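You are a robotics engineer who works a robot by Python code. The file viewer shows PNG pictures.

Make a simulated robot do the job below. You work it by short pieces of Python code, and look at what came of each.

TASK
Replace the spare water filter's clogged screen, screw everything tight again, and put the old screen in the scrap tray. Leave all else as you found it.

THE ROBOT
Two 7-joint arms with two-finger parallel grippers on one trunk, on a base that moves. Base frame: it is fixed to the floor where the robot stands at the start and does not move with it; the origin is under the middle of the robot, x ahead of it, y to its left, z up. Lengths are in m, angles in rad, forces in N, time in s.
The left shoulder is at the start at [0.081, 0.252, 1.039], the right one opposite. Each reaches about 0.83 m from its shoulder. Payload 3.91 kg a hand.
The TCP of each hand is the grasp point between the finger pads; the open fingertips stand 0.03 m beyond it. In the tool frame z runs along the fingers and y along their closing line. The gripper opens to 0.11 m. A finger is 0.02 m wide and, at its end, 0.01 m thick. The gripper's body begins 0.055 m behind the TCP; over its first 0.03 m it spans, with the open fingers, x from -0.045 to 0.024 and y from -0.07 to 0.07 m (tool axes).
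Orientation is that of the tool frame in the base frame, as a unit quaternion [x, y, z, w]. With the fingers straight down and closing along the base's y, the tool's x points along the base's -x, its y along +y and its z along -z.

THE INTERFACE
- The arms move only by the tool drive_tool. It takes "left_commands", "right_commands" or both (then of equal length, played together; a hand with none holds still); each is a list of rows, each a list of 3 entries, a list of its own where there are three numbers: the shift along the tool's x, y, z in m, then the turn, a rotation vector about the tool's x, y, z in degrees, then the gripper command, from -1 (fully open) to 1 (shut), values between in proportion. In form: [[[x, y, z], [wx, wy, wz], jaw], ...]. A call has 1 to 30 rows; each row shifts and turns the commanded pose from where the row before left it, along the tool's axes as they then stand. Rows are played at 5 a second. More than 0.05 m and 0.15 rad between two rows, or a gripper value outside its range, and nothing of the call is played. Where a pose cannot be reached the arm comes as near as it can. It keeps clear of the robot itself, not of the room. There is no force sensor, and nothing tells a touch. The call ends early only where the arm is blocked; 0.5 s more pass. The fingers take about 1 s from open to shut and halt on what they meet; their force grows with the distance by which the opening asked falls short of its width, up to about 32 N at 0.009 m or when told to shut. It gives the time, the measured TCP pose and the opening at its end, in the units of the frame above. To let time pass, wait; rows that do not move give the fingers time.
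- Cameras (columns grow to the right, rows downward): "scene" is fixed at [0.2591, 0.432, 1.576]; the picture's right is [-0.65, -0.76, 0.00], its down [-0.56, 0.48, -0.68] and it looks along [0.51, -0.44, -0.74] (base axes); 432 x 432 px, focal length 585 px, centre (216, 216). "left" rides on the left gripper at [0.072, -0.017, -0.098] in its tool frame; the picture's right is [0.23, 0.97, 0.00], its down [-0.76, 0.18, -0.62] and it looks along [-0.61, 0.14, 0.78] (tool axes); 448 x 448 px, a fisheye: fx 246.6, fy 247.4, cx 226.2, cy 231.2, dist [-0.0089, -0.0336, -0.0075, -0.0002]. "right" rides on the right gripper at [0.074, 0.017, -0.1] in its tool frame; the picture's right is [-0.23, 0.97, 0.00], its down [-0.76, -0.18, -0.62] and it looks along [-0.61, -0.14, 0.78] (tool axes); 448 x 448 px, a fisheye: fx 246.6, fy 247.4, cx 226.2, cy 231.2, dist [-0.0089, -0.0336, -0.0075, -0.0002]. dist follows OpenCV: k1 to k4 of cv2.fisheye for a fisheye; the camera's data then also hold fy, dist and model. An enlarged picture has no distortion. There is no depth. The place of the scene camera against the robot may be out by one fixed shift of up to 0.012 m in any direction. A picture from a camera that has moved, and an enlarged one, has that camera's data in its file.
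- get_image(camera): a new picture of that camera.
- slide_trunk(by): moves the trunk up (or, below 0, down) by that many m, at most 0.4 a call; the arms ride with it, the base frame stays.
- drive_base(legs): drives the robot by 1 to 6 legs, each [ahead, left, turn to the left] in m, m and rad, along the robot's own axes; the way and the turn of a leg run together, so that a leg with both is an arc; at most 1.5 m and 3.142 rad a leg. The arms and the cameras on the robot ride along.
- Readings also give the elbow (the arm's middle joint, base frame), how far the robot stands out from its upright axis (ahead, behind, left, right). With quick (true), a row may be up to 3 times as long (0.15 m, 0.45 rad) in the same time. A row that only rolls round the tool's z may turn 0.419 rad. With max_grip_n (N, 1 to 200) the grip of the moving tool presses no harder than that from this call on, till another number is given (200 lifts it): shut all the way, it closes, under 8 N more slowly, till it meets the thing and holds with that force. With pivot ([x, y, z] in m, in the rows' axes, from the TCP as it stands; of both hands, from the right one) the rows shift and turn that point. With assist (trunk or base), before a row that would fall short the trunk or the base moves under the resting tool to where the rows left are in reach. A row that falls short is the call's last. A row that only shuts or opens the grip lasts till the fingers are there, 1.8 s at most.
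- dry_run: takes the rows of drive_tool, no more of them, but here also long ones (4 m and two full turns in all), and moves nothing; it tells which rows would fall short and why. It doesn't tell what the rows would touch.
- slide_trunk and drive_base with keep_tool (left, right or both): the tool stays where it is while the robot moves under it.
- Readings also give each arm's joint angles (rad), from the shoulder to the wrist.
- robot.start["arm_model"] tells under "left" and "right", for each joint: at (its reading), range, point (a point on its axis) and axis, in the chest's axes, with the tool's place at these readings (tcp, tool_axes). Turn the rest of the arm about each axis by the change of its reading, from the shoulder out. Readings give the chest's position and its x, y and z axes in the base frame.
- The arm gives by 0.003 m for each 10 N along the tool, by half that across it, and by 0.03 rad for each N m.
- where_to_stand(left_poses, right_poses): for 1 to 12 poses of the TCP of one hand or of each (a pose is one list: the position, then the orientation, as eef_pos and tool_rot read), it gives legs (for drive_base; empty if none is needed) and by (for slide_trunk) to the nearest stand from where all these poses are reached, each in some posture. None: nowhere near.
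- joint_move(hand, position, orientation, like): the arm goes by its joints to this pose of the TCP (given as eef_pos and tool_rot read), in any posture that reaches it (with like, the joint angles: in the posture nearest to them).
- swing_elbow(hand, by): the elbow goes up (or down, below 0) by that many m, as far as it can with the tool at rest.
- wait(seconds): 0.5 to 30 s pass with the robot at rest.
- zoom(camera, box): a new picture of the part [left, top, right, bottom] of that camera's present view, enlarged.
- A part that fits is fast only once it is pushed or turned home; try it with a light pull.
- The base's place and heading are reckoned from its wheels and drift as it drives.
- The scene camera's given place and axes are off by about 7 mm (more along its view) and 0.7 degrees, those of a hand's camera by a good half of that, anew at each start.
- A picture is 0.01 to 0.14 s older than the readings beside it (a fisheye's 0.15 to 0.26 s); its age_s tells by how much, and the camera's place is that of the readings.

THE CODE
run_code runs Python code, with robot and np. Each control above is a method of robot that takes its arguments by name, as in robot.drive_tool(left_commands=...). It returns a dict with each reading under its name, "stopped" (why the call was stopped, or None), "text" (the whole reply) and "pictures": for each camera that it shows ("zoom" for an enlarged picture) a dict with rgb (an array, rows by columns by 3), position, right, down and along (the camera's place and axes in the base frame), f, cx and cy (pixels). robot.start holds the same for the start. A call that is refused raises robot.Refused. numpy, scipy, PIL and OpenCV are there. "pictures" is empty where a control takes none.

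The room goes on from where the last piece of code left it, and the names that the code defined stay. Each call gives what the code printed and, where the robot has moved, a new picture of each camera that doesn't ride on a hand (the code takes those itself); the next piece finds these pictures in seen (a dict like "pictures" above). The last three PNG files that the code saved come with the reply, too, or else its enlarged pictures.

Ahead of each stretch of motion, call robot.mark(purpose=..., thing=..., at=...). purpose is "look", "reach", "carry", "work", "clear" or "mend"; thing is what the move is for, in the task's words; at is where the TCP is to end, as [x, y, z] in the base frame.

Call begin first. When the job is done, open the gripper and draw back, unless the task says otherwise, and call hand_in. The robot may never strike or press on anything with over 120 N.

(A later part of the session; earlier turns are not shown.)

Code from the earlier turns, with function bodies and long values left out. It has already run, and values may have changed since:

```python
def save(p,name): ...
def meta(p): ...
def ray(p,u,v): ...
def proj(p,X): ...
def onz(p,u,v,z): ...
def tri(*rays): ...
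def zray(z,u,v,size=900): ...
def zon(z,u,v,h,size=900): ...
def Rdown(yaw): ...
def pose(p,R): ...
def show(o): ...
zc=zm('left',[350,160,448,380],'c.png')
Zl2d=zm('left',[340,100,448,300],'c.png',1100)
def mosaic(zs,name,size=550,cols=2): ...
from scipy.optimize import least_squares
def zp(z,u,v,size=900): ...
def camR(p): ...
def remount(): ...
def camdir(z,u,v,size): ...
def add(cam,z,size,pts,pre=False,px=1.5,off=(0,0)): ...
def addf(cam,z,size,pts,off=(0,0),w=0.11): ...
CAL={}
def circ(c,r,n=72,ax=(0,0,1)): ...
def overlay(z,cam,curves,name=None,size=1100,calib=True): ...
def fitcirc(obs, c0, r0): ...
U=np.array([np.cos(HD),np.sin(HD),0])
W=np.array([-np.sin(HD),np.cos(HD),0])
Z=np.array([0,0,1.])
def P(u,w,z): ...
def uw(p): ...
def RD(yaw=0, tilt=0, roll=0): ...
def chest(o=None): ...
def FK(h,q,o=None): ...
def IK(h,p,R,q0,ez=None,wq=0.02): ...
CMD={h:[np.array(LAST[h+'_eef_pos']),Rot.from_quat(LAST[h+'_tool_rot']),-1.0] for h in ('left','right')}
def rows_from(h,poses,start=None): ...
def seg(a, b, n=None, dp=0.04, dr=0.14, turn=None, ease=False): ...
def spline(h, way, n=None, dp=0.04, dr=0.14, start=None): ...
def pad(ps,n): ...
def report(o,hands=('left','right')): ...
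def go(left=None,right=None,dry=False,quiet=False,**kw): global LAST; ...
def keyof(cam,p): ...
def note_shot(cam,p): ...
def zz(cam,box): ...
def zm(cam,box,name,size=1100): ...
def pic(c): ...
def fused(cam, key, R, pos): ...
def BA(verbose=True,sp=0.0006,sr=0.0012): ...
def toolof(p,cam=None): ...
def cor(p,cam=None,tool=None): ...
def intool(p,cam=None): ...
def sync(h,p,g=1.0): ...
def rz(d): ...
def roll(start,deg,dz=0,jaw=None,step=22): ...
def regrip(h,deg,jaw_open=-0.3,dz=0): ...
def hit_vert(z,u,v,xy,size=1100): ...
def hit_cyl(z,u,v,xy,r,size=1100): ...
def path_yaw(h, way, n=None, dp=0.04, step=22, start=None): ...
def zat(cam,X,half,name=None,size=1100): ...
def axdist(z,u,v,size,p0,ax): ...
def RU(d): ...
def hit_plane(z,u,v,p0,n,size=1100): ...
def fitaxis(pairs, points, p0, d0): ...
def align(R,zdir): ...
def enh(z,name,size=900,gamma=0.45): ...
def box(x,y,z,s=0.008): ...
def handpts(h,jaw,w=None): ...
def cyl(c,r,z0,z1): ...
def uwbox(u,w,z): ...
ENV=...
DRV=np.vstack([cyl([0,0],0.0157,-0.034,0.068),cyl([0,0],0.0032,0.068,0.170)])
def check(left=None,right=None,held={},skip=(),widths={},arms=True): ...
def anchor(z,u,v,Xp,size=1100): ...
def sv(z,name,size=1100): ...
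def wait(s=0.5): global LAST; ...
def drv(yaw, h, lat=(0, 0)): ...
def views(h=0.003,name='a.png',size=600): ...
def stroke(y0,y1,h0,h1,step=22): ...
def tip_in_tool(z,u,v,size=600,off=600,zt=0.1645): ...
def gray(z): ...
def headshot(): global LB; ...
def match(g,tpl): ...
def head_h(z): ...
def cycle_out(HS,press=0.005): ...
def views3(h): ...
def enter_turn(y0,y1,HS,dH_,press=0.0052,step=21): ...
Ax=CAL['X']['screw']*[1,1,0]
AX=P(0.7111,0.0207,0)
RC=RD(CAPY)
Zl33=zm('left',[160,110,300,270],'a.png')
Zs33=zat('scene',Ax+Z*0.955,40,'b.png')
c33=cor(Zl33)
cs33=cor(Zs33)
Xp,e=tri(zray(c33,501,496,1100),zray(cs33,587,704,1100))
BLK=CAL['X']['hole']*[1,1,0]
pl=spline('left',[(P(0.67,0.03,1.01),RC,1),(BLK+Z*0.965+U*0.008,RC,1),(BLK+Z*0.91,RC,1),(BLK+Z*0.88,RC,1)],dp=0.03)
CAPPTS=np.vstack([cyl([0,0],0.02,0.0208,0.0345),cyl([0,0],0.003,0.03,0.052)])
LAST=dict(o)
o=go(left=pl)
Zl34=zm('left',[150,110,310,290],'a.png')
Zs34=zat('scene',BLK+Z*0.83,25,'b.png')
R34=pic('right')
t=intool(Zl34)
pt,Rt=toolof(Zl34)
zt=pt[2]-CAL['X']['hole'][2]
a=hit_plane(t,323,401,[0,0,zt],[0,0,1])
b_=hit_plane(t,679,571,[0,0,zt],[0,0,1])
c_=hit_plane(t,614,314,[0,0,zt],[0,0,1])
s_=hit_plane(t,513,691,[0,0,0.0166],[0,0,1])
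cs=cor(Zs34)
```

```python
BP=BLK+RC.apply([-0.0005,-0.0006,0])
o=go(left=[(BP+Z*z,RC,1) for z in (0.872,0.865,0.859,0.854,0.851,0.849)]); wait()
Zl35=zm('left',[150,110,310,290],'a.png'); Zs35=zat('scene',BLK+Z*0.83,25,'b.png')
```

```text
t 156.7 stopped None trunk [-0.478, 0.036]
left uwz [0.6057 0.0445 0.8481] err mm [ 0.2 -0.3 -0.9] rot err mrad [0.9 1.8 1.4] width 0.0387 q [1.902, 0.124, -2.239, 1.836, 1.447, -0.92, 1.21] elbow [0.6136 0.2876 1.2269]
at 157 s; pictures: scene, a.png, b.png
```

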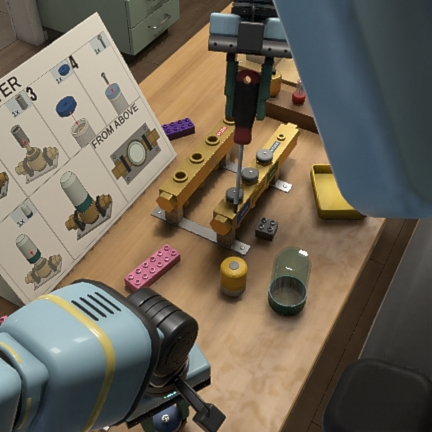

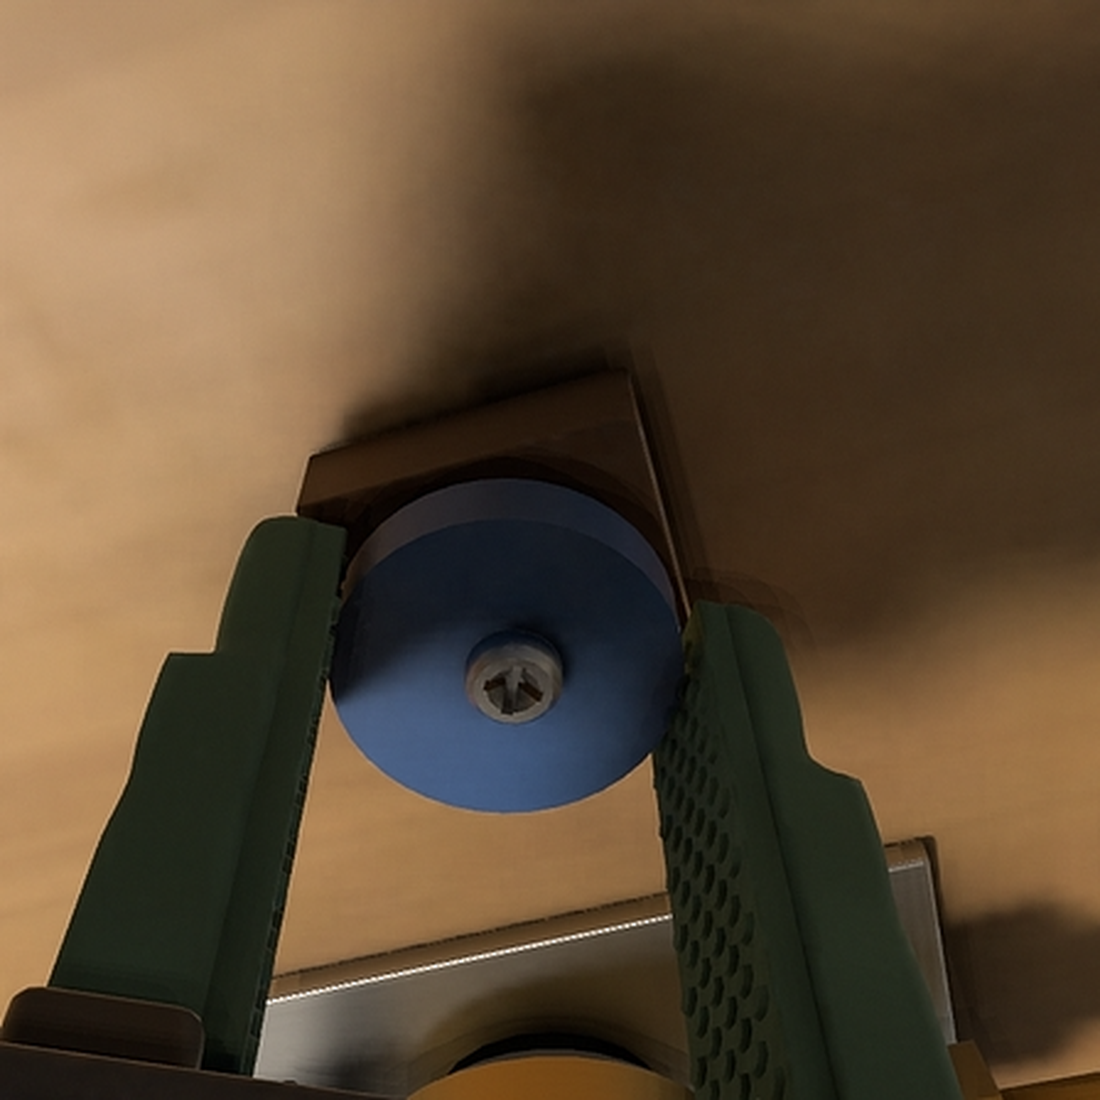

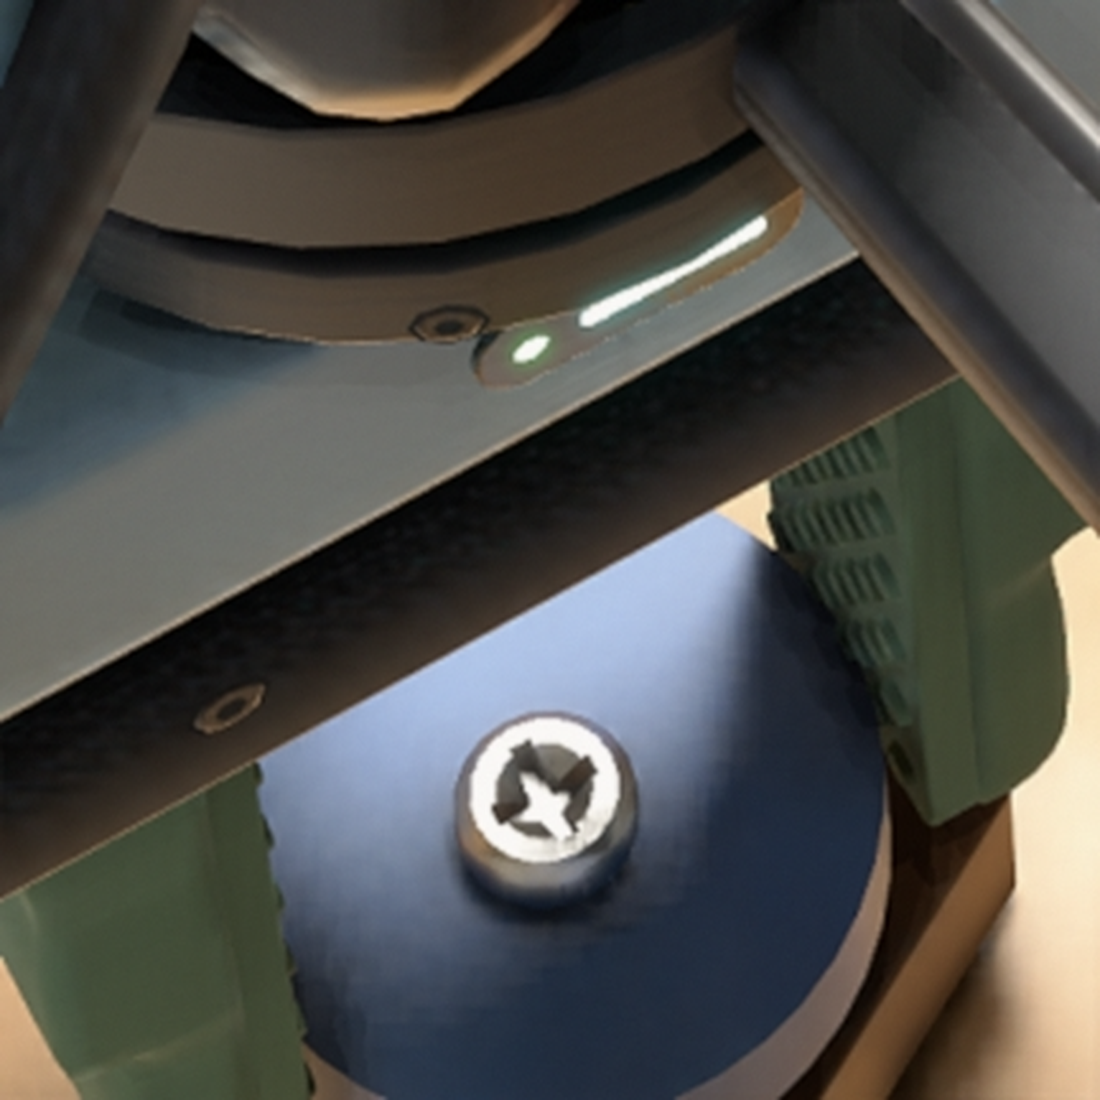

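```python
p,R,_=CMD['left']
robot.mark(purpose='clear',thing='blue cap and screw',at=list(BP+Z*0.88))
ZG=0.925
pl=[(p,R,-0.1)]+spline('left',[(BP+Z*0.90,RC,-0.1),(BP+Z*0.965+U*0.012,RC,-0.1),(P(0.675,0.028,0.99),RC,-0.1),(AX+Z*0.975,RC,-0.1),(AX+Z*0.945,RC,-0.1)],start=(p,R,-0.1),dp=0.033)+[(AX+Z*z,RC,-0.1) for z in (0.931,ZG)]
ENV['filter']=np.vstack([cyl(Ax,0.019,0.87,0.935),cyl(Ax,0.033,0.80,0.873),uwbox((0.69,0.73),(-0.065,0.105),(0.8,0.86))])
check(left=pl,held={'right':DRV},widths={'right':0.031},skip=('block',))
robot.mark(purpose='reach',thing='old screen',at=list(AX+Z*ZG))
o=go(left=pl); wait()
Zl36=zm('left',[140,110,320,310],'a.png'); Zs36=zat('scene',BLK+Z*0.83,25,'b.png',700)
```

```text
{('left', 'card'): (0.043, 2), ('left', 'filter'): (0.011, 9), ('left', 'table'): (0.019, 0), ('forearm', 'card'): (0.019, 0)}
t 160.0 stopped None trunk [-0.478, 0.036]
left uwz [0.7124 0.021  0.9229] err mm [ 1.3  0.3 -2.1] rot err mrad [0.9 1.8 1.4] width 0.0608 q [1.957, 0.112, -2.063, 1.503, 1.733, -1.107, 0.801] elbow [0.6147 0.2811 1.2469]
at 161 s; pictures: scene, a.png, b.png
```

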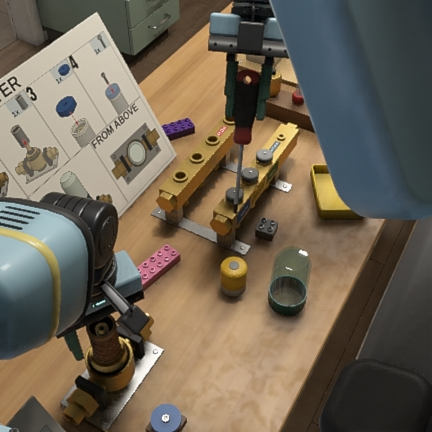

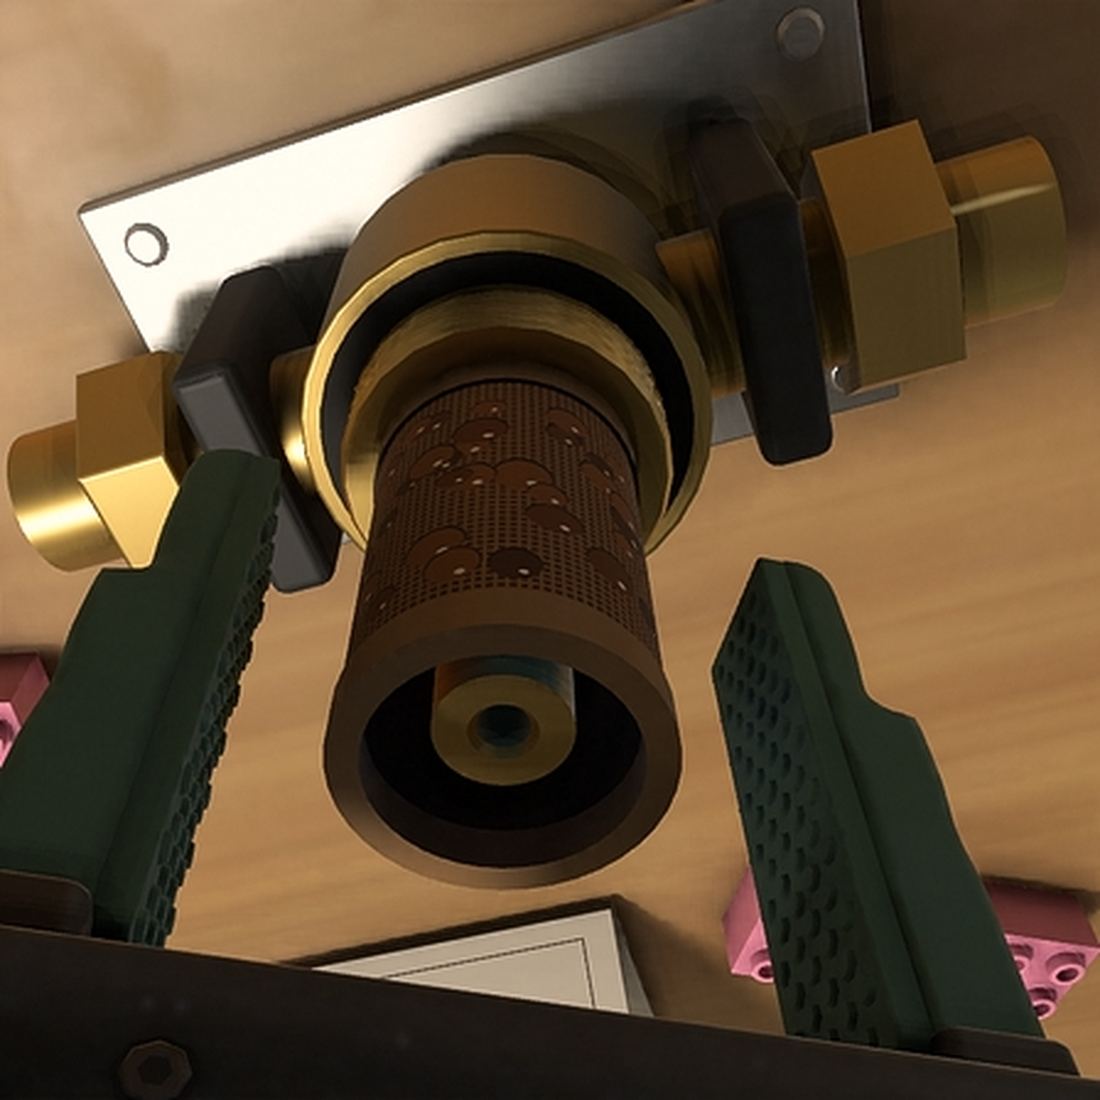

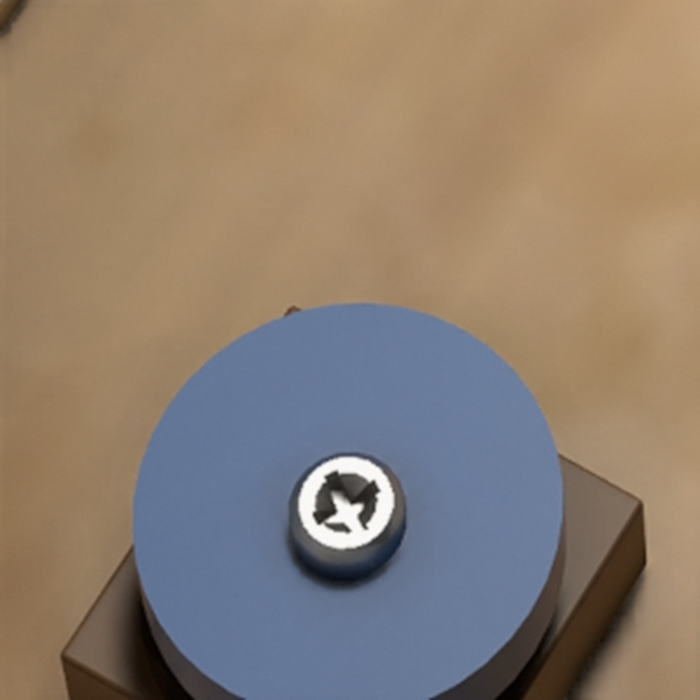

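```python
def circ_in(z,pts,r,z0,size=1100):
    # circle of known radius across the z axis of the frame of z; returns centre
    f=lambda x:[np.linalg.norm(zon(z,u,v,x[2],size)[:2]-x[:2])-r for u,v in pts]
    s=least_squares(f,z0,x_scale=0.001); return s.x,np.abs(s.fun).max()
t=intool(Zl36); pt,Rt=toolof(Zl36); print(uw(pt),uw(pt-CMD['left'][0])*1000)
ring_pts=[(324,755),(682,750),(503,624),(503,888),(380,660),(630,660),(380,853),(628,850)]
print('ring top',circ_in(t,ring_pts,0.0191,[0,0,-0.01]))
print('post',circ_in(t,[(432,728),(575,728),(503,674),(503,785)],0.008,[0,0,-0.003]))
print('axis by world',Rt.inv().apply(AX+Z*0.934-pt))
o=go(left=[(AX+Z*ZG,RC,1)],max_grip_n=16)
robot.mark(purpose='carry',thing='old screen',at=list(P(0.615,-0.065,0.851)))
o=go(left=[(AX+Z*(ZG+d),RC,1) for d in (0.003,0.008,0.016,0.03,0.047,0.062,0.072)]); wait()
Zl37=zm('left',[140,110,320,310],'a.png'); Zs37=zat('scene',Ax+Z*0.92,45,'b.png')
```

```text
[0.7118 0.0209 0.9239] [ 0.6731  0.2481 -1.0746]
ring top (array([-0.    , -0.0005, -0.0102]), np.float64(0.00024812408866061245))
post (array([ 0.0003, -0.0007, -0.0047]), np.float64(9.764466635325125e-05))
axis by world [ 0.0005 -0.0005 -0.0101]
t 161.9 stopped None trunk [-0.478, 0.036]
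left uwz [0.7124 0.0209 0.9233] err mm [ 1.3  0.2 -1.7] rot err mrad [0.9 1.8 1.4] width 0.0375 q [1.957, 0.112, -2.063, 1.503, 1.733, -1.107, 0.803] elbow [0.6147 0.2811 1.2469]
t 163.7 stopped None trunk [-0.478, 0.036]
left uwz [0.7124 0.0211 0.9976] err mm [1.3 0.4 0.6] rot err mrad [0.9 1.8 1.4] width 0.0375 q [2.077, 0.152, -1.986, 1.559, 1.824, -1.206, 0.791] elbow [0.6062 0.2928 1.2856]
at 164 s; pictures: scene, a.png, b.png
```

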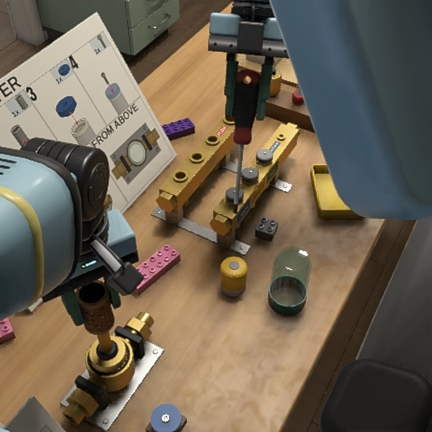

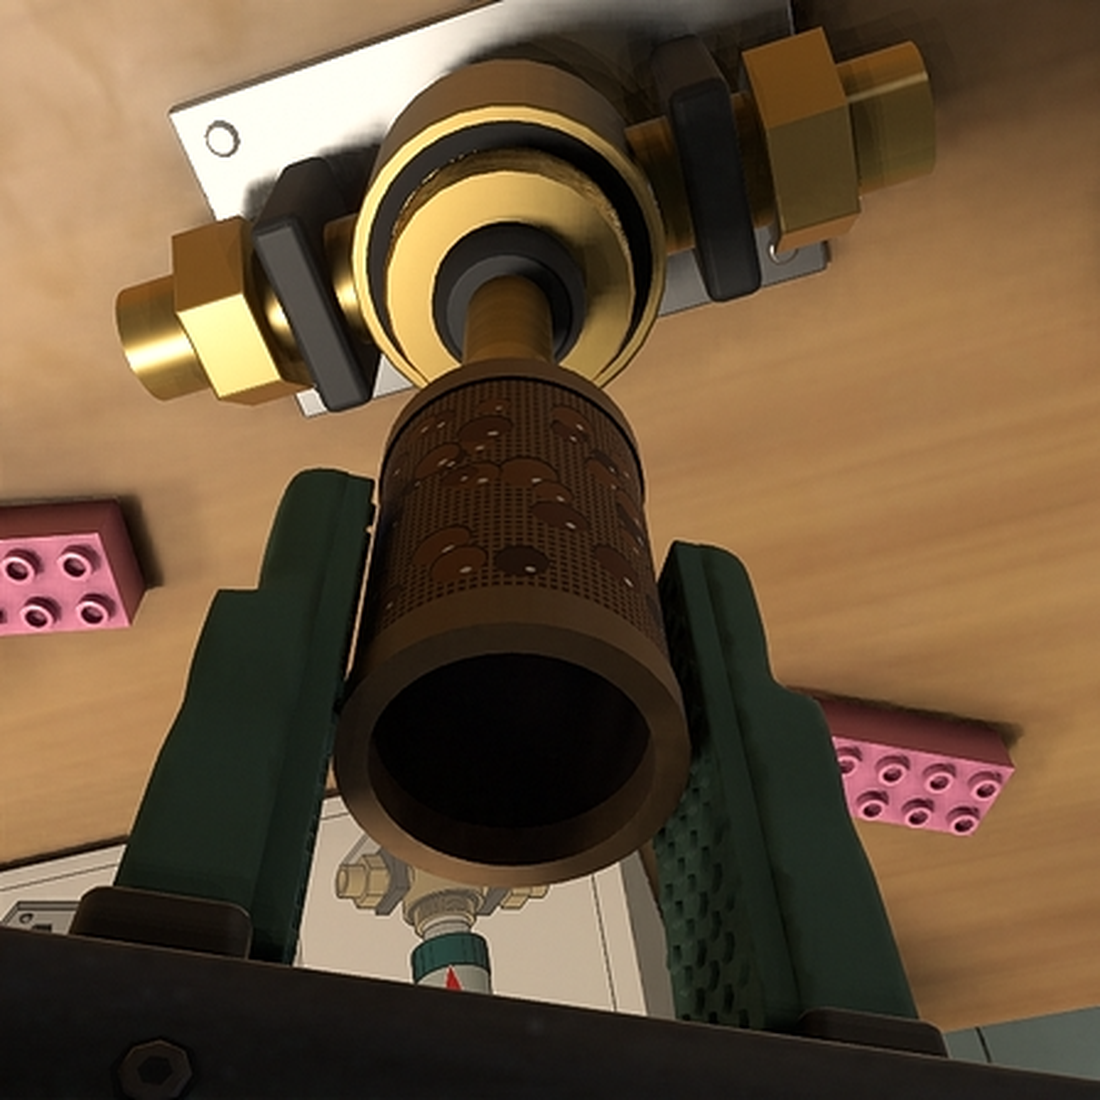

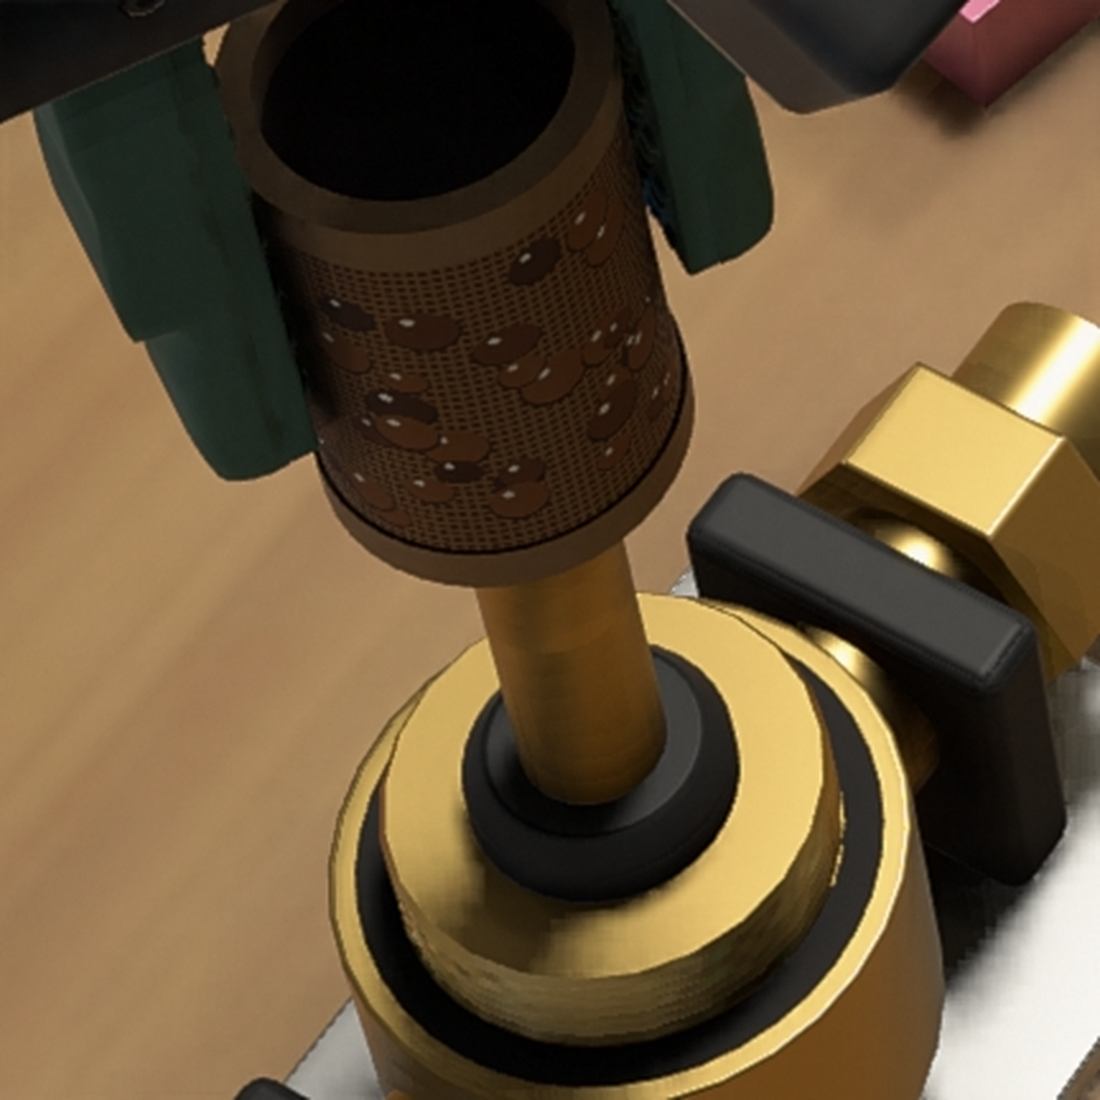

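```python
t=intool(Zl37)
print('ring top',circ_in(t,[(333,752),(691,750),(512,622),(512,885)],0.0191,[0,0,-0.01]),'bottom',hit_cyl(t,505,358,[0,0],0.0191))
cs=cor(Zs37); print('seat',fitcirc([(cor(Zl37),1100,[(386,290),(510,171),(633,280)]),(cs,1100,[(385,800),(590,977),(825,770),(660,594)])],[*Ax[:2],0.874],0.024))
OLD=P(0.615,-0.065,0)
pl=spline('left',[(P(0.685,-0.005,1.0),RC,1),(OLD+Z*0.94+P(0.005,0.004,0),RC,1),(OLD+Z*0.88,RC,1)],dp=0.033)+[(OLD+Z*z,RC,1) for z in (0.864,0.855,0.8515)]
SCR=cyl([0,0],0.019,-0.01,0.05)
ENV['filter']=np.vstack([cyl(Ax,0.008,0.87,0.929),cyl(Ax,0.033,0.80,0.875),uwbox((0.69,0.73),(-0.065,0.105),(0.8,0.86))]); ENV['block']=np.vstack([ENV['block'],cyl(BLK,0.02,0.815,0.833)])
check(left=pl,held={'left':SCR,'right':DRV},widths={'left':0.038,'right':0.031})
```

```text
ring top (array([-0.0001,  0.0004, -0.0096]), np.float64(0.0001220919272661193)) bottom [ 0.0184 -0.0051  0.053 ]
seat (array([0.6592, 0.2674, 0.873 , 0.0237]), np.float64(0.0006300400866926445))
{('left', 'filter'): (0.021, 0), ('left', 'block'): (0.058, 9), ('left', 'table'): (0.001, 9)}
at 164 s; pictures: none, as the robot has not moved
```

```python
pl=pl[:-3]+[(OLD+Z*z,RC,1) for z in (0.865,0.856,0.8528)]
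o=go(left=pl); wait()
Zl38=zm('left',[140,110,320,310],'a.png',800); Zs38=zat('scene',OLD+Z*0.82,30,'b.png',800)
```

```text
t 166.6 stopped None trunk [-0.478, 0.036]
left uwz [ 0.6165 -0.0638  0.853 ] err mm [1.5 1.2 0.2] rot err mrad [0.9 1.8 1.4] width 0.0375 q [1.833, -0.148, -2.138, 1.513, 1.6, -1.007, 1.133] elbow [0.6093 0.195  1.207 ]
at 167 s; pictures: scene, a.png, b.png
```

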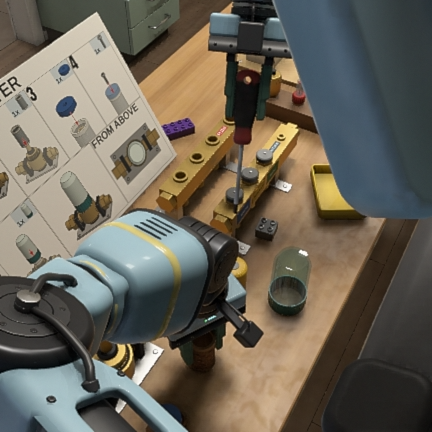

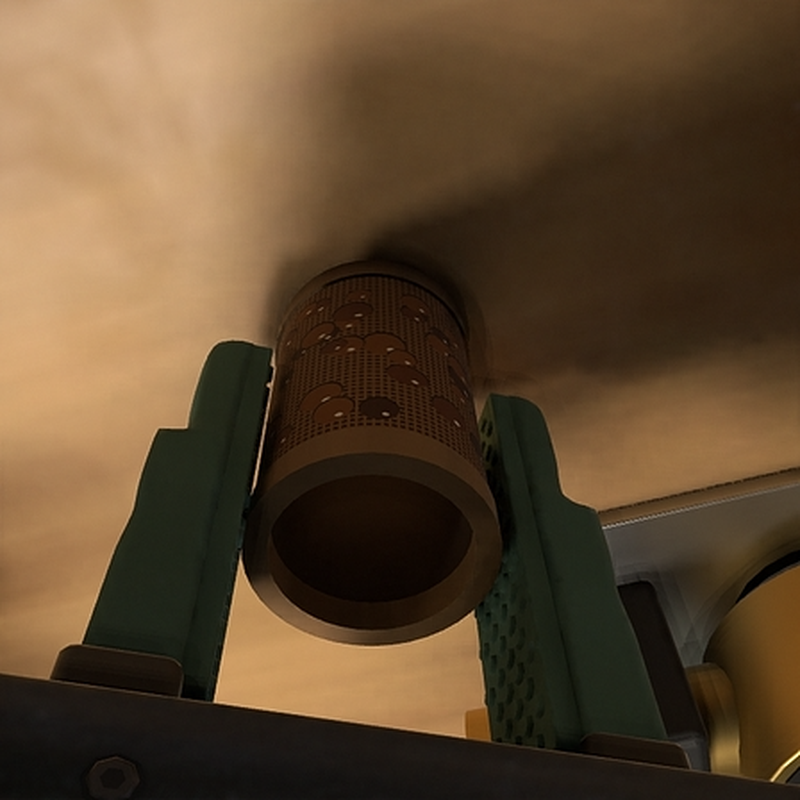

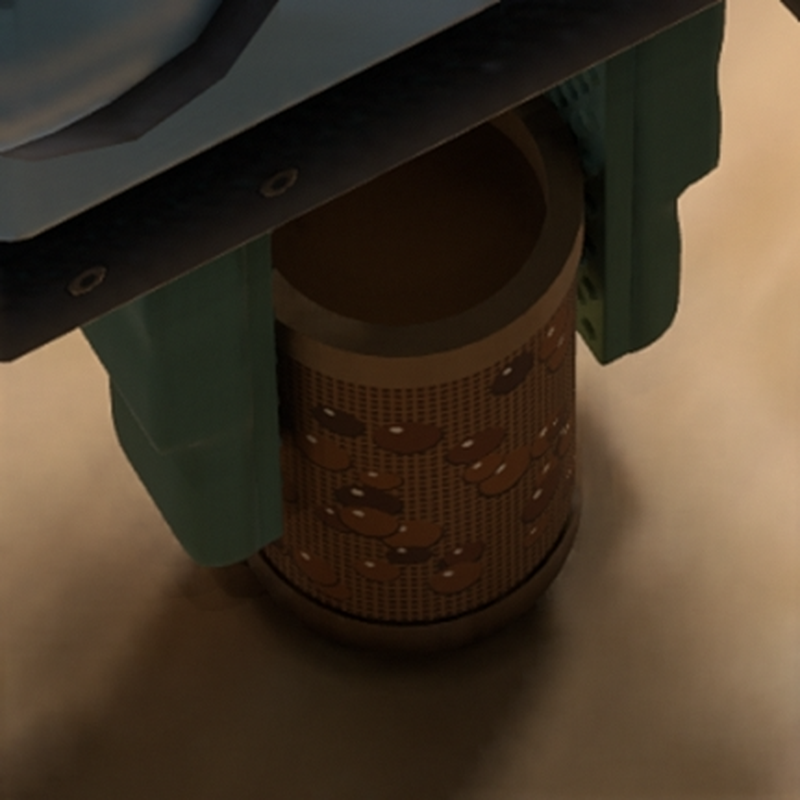

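```python
czc=cor(zc,'left'); c2d=cor(Zl2d,'left')
o1,d1=zray(czc,812,81); o1=o1-np.array([0.0029,0.0025,0])
Xn,e=tri((o1,d1),zray(c2d,862,781,1100)); print('new screen top',uw(Xn),e, uw(zon(c2d,862,781,0.863,1100)))
print('card left bottom',uw(zon(c2d,772,727,0.803,1100)),'card top left',uw(zon(c2d,922,1032,1.057,1100)),'table corner',uw(zon(c2d,955,725,0.801,1100)),'brick',uw(zon(c2d,835,815,0.82,1100)))
NEW=zon(c2d,862,781,0.863,1100)*[1,1,0]
ENV['old']=cyl(OLD,0.019,0.8,0.863)
p,R,_=CMD['left']
pl=[(p,R,-0.1),(p+Z*0.02,R,-0.1),(p+Z*0.055,R,-0.1)]
pl+=spline('left',[(P(0.585,-0.02,0.99),RD(-33),-0.1),(P(0.55,0.12,1.055),RD(-42),-0.1),(P(0.545,0.35,1.07),RD(-60),-0.1),(P(0.55,0.58,1.06),RD(-80),-0.1),(NEW+Z*0.99+W*0.01,RD(-90),-0.1)],start=pl[-1],dp=0.042)
check(left=pl,held={'right':DRV},widths={'right':0.031}); go(left=pl,dry=True)
q=np.array(LAST['left_joint angles'])
for i,x in enumerate(pl+[(NEW+Z*z,RD(-90),0) for z in (0.95,0.9,0.853)]):
    q,e1,e2,J=IK('left',x[0],x[1],q)
    if i%3==0 or i>=len(pl)-1: print(q,round(e1,3),uw(J[3]))
```

```text
new screen top [0.5359 0.6577 0.8617] [0.0005375378895880032, 0.0005375378895881681] [0.5358 0.6566 0.863 ]
card left bottom [0.5154 0.6015 0.803 ] card top left [0.672  0.6115 1.057 ] table corner [0.4707 0.7843 0.801 ] brick [0.5722 0.747  0.82  ]
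{('left', 'card'): (0.042, 20), ('left', 'filter'): (0.038, 0), ('left', 'block'): (0.048, 0), ('left', 'old'): (0.011, 0), ('left', 'table'): (0.023, 0)}
23 rows: every row is in reach
[ 1.8331 -0.1498 -2.1376  1.5133  1.5987 -1.0057  1.1335] 0.0 [0.6076 0.1965 1.2067]
[ 2.0243 -0.0499 -2.0126  1.7314  1.6965 -1.1015  1.1641] 0.0 [0.6102 0.2275 1.2731]
[ 2.2081  0.2188 -1.9349  2.1002  1.7595 -1.1581  1.1325] 0.0 [0.5951 0.316  1.3342]
[ 2.32    0.6295 -1.9696  2.3864  1.7708 -1.228   0.8656] 0.0 [0.5409 0.4447 1.3465]
[ 2.4103  1.124  -2.0612  2.4814  1.7427 -1.4061  0.3352] 0.0 [0.4312 0.5599 1.3037]
[ 2.4679  1.5676 -2.0691  2.3726  1.6651 -1.6593 -0.3174] 0.0 [0.3131 0.6039 1.2296]
[ 2.4717  1.7782 -2.0157  2.0907  1.5512 -1.7839 -0.976 ] 0.0 [0.2561 0.6025 1.1899]
[ 2.4335  1.8374 -2.0486  1.7833  1.446  -1.6977 -1.5316] 0.0 [0.2388 0.5993 1.1791]
[ 2.4098  1.8481 -2.1125  1.6817  1.4245 -1.5973 -1.6979] 0.0 [0.2349 0.5983 1.1763]
[ 2.387   1.844  -2.2189  1.6943  1.4157 -1.4722 -1.6663] 0.0 [0.2348 0.5981 1.1749]
[ 2.3647  1.7987 -2.3747  1.6407  1.4321 -1.2909 -1.6628] 0.0 [0.2457 0.6001 1.1789]
[ 2.3264  1.7033 -2.5474  1.5676  1.5022 -1.0775 -1.6584] 0.0 [0.2699 0.6033 1.1904]
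at 167 s; pictures: scene
```

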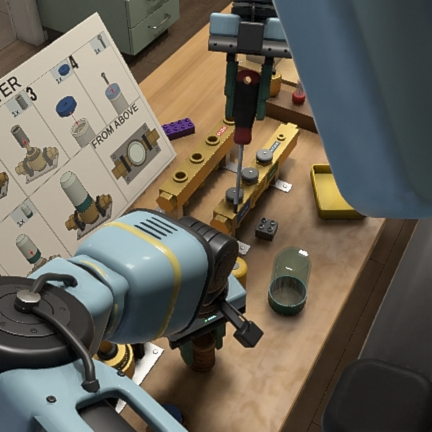

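```python
ENV['card']=np.array([P(0.52+(0.665-0.52)*s,w,0.8+0.258*s) for s in np.linspace(0,1,40) for w in np.linspace(0.17,0.61,60)]+[P(0.71+(0.62-0.71)*s,w,0.8+0.19*s) for s in np.linspace(0,1,15) for w in np.linspace(0.16,0.61,45)])
RN=RD(-50)
pl=pl[:3]+spline('left',[(P(0.585,-0.02,0.99),RD(-31),-0.1),(P(0.555,0.12,1.06),RD(-34),-0.1),(P(0.55,0.35,1.075),RD(-40),-0.1),(P(0.545,0.57,1.055),RD(-47),-0.1),(NEW+P(-0.005,0.008,0.97),RN,-0.1)],start=pl[2],dp=0.042)
check(left=pl,held={'right':DRV},widths={'right':0.031}); go(left=pl,dry=True)
robot.mark(purpose='reach',thing='new screen',at=list(NEW+Z*0.855))
o=go(left=pl); wait()
L39=pic('left'); save(L39,'l.png'); Zl39=zm('left',[130,70,330,270],'a.png')
```

```text
{('left', 'card'): (0.046, 20), ('left', 'filter'): (0.038, 0), ('left', 'block'): (0.048, 0), ('left', 'old'): (0.011, 0), ('left', 'table'): (0.023, 0)}
23 rows: every row is in reach
t 172.4 stopped None trunk [-0.478, 0.036]
left uwz [0.5306 0.6648 0.9714] err mm [-0.1  0.2  1.4] rot err mrad [-1.6  1.2  2.9] width 0.0607 q [2.391, 1.862, -2.154, 1.689, 1.415, -1.543, -0.995] elbow [0.229  0.5964 1.1742]
at 173 s; pictures: scene, l.png, a.png
```

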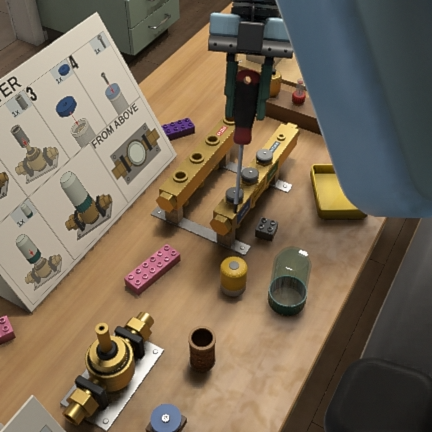

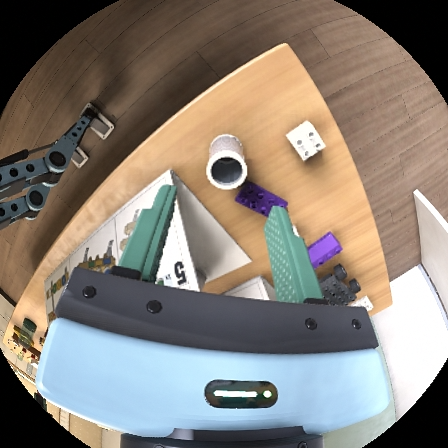

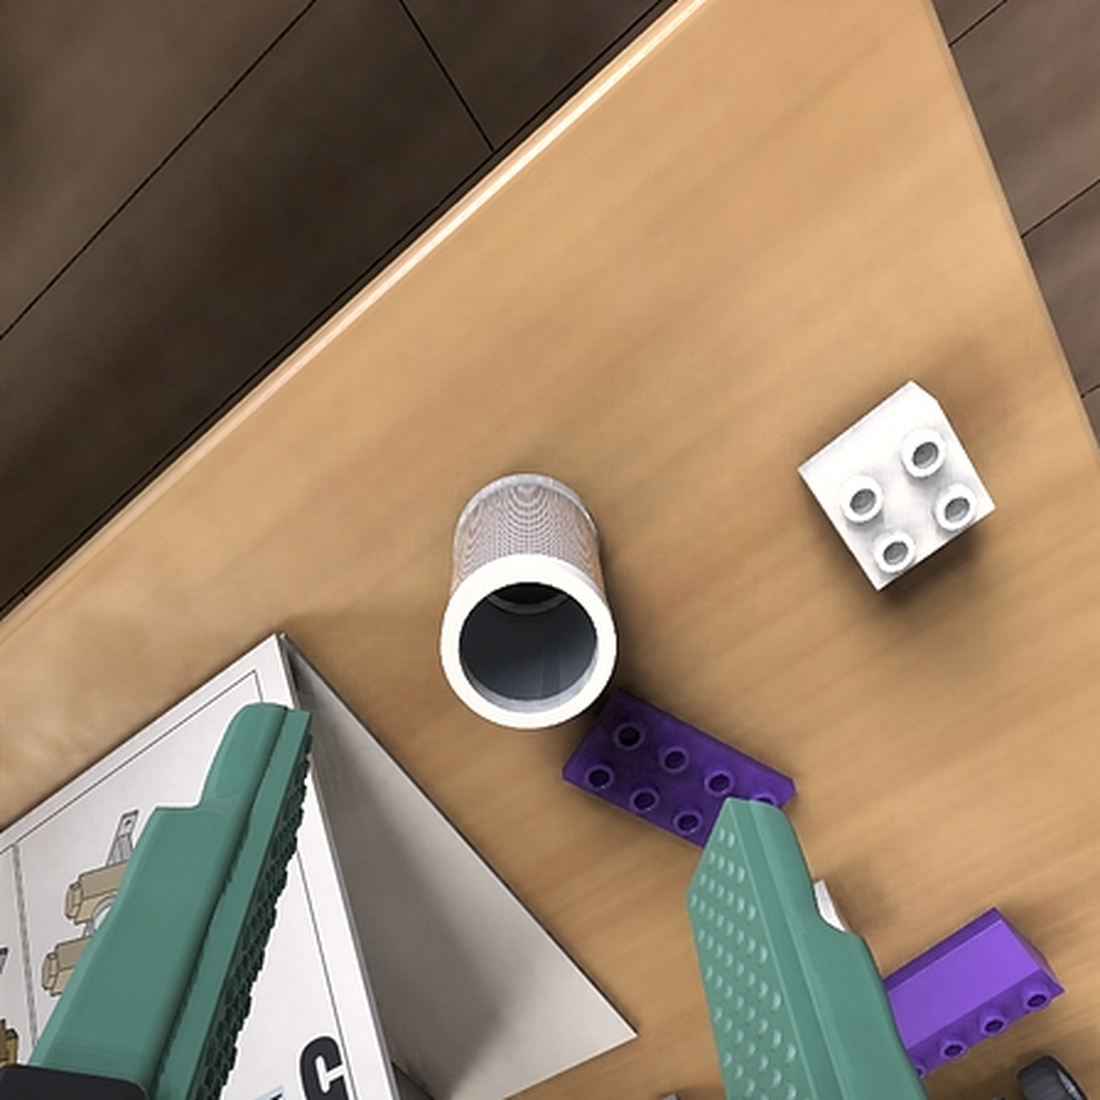

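```python
c39=cor(Zl39); pt,Rt=toolof(Zl39); print('tool-cmd',uw(pt-CMD['left'][0])*1000,uw((Rt*CMD['left'][1].inv()).as_rotvec())*1000)
pts=[(441,646),(617,644),(529,560),(529,729),(466,586),(592,586),(467,705),(592,704)]
cc,e=circ_in(c39,pts,0.0191,[*NEW[:2],0.863]); print(uw(cc),e)
for zt in (0.861,0.863,0.865):
    Q=np.array([zon(c39,u,v,zt,1100) for u,v in pts]); s=least_squares(lambda x:np.linalg.norm(Q[:,:2]-x[:2],axis=1)-x[2],[*NEW[:2],0.019]); print(zt,uw([*s.x[:2],zt]),s.x[2])
cb,e=circ_in(c39,[(527,473),(475,495),(580,497),(455,535),(600,540)],0.0191,[*NEW[:2],0.801]); print('bottom',uw(cb),e)
Q=np.array([zon(c39,u,v,0.801,1100) for u,v in [(527,473),(475,495),(580,497),(455,535),(600,540)]]); s=least_squares(lambda x:np.linalg.norm(Q[:,:2]-x[:2],axis=1)-0.0191,NEW[:2]); print('bottom on table',uw([*s.x,0]))
print('inner',np.linalg.norm(zon(c39,459,646,0.863,1100)-zon(c39,599,644,0.863,1100)))
print('card',uw(zon(c39,281,634,0.802,1100)),uw(zon(c39,637,1036,0.802,1100)),'purple',uw(zon(c39,620,690,0.81,1100)),uw(zon(c39,563,775,0.82,1100)))
```

```text
tool-cmd [-1.0888 -0.57    1.0339] [-0.4402  0.7721  4.6935]
[0.5392 0.6611 0.8658] 0.0002745095371475374
0.861 [0.5409 0.6599 0.861 ] 0.01953128844089911
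0.863 [0.5402 0.6604 0.863 ] 0.019349538764459284
0.865 [0.5394 0.6609 0.865 ] 0.01916778908802565
bottom [0.5396 0.6607 0.8033] 0.00016101543502690038
bottom on table [0.5401 0.6604 0.    ]
inner 0.030377838481870322
card [0.5186 0.5917 0.802 ] [0.7106 0.5861 0.802 ] purple [0.5849 0.6597 0.81  ] [0.5928 0.6343 0.82  ]
at 173 s; pictures: none, as the robot has not moved
```

```python
sync('left',Zl39,0.7)
NEW=P(0.5397,0.6608,0)
ENV['card']=np.array([P(0.52+(0.665-0.52)*s,w,0.8+0.258*s) for s in np.linspace(0,1,40) for w in np.linspace(0.17,0.598,60)]+[P(0.71+(0.62-0.71)*s,w,0.8+0.19*s) for s in np.linspace(0,1,15) for w in np.linspace(0.16,0.595,45)])
pl=[(NEW+Z*z+P(-0.009,0.004,0)*k,RN,-0.1) for z,k in ((0.94,0.4),(0.905,0),(0.878,0),(0.861,0),(0.854,0))]
check(left=pl); go(left=pl,dry=True)
o=go(left=pl); wait()
Zl40=zm('left',[140,110,320,310],'a.png')
```

```text
{('left', 'card'): (0.023, 4), ('left', 'table'): (0.024, 4), ('forearm', 'card'): (0.057, 4)}
5 rows: every row is in reach
t 174.1 stopped None trunk [-0.478, 0.036]
left uwz [0.5392 0.6625 0.8535] err mm [-0.5  1.7 -0.5] rot err mrad [ 1.6 -1.2 -5.4] width 0.0607 q [2.091, 1.651, -2.367, 1.538, 1.566, -1.025, -0.981] elbow [0.2829 0.6064 1.2019]
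at 175 s; pictures: scene, a.png
```

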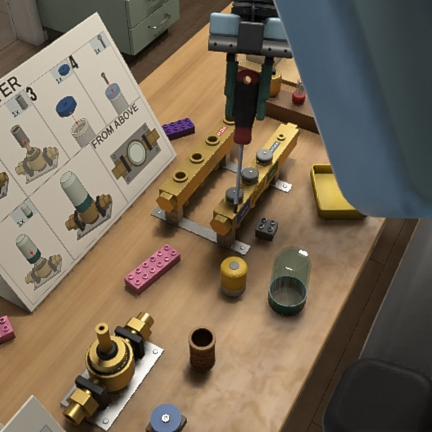

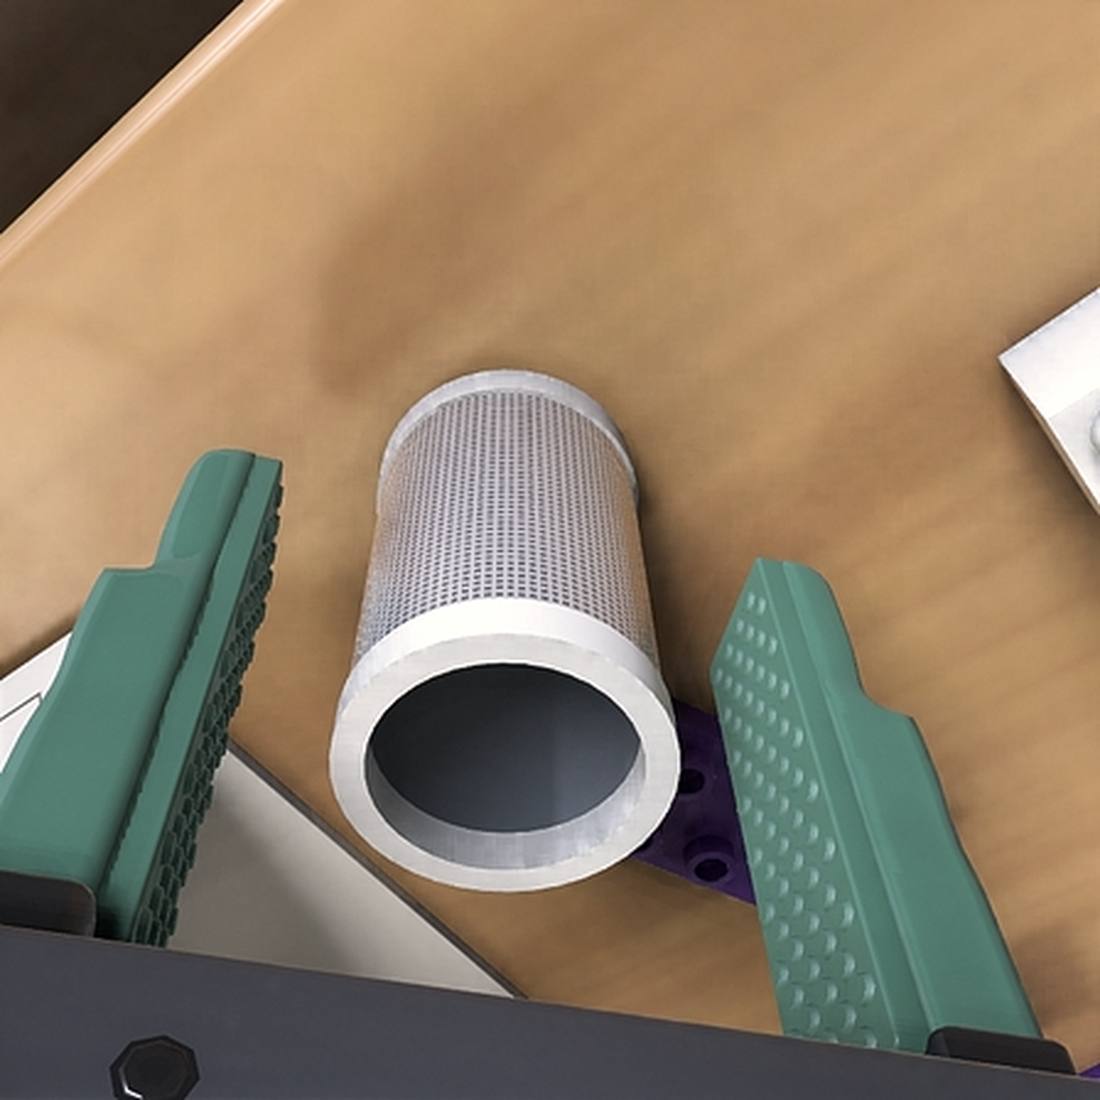

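```python
p,R,_=CMD['left']
o=go(left=[(p,R,1)],max_grip_n=16)
pl=[(p+Z*0.01,R,1)]+spline('left',[(NEW+P(-0.002,0.002,0.94),RN,1),(P(0.54,0.63,1.05),RD(-48),1),(P(0.55,0.48,1.10),RD(-43),1),(P(0.56,0.25,1.10),RD(-36),1),(P(0.60,0.09,1.08),RD(-32),1),(P(0.68,0.03,1.035),RD(-30),1),(AX+Z*0.997,RC,1)],start=(p+Z*0.01,R,1),dp=0.04)
check(left=pl,held={'left':SCR,'right':DRV},widths={'left':0.038,'right':0.031}); r=go(left=pl,dry=True)
assert 'every row is in reach' in r['text']
robot.mark(purpose='carry',thing='new screen',at=list(AX+Z*0.925))
o=go(left=pl); wait()
Zl41=zm('left',[140,110,320,310],'a.png'); Zs41=zat('scene',Ax+Z*0.92,45,'b.png')
```

```text
t 176.2 stopped None trunk [-0.479, 0.035]
left uwz [0.539  0.6625 0.8533] err mm [-0.7  1.7 -0.7] rot err mrad [ 1.6 -1.2 -5.4] width 0.037 q [2.091, 1.653, -2.367, 1.539, 1.566, -1.025, -0.981] elbow [0.2837 0.6056 1.2005]
{('left', 'card'): (0.026, 0), ('left', 'filter'): (0.018, 23), ('left', 'table'): (0.014, 0)}
24 rows: every row is in reach
t 181.5 stopped None trunk [-0.479, 0.035]
left uwz [0.7101 0.02   0.9945] err mm [-1.  -0.7 -2.5] rot err mrad [ 1.  -2.7 -2.7] width 0.037 q [1.904, 0.202, -1.775, 1.566, 1.635, -1.381, 0.824] elbow [0.6137 0.3141 1.2432]
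at 182 s; pictures: scene, a.png, b.png
```

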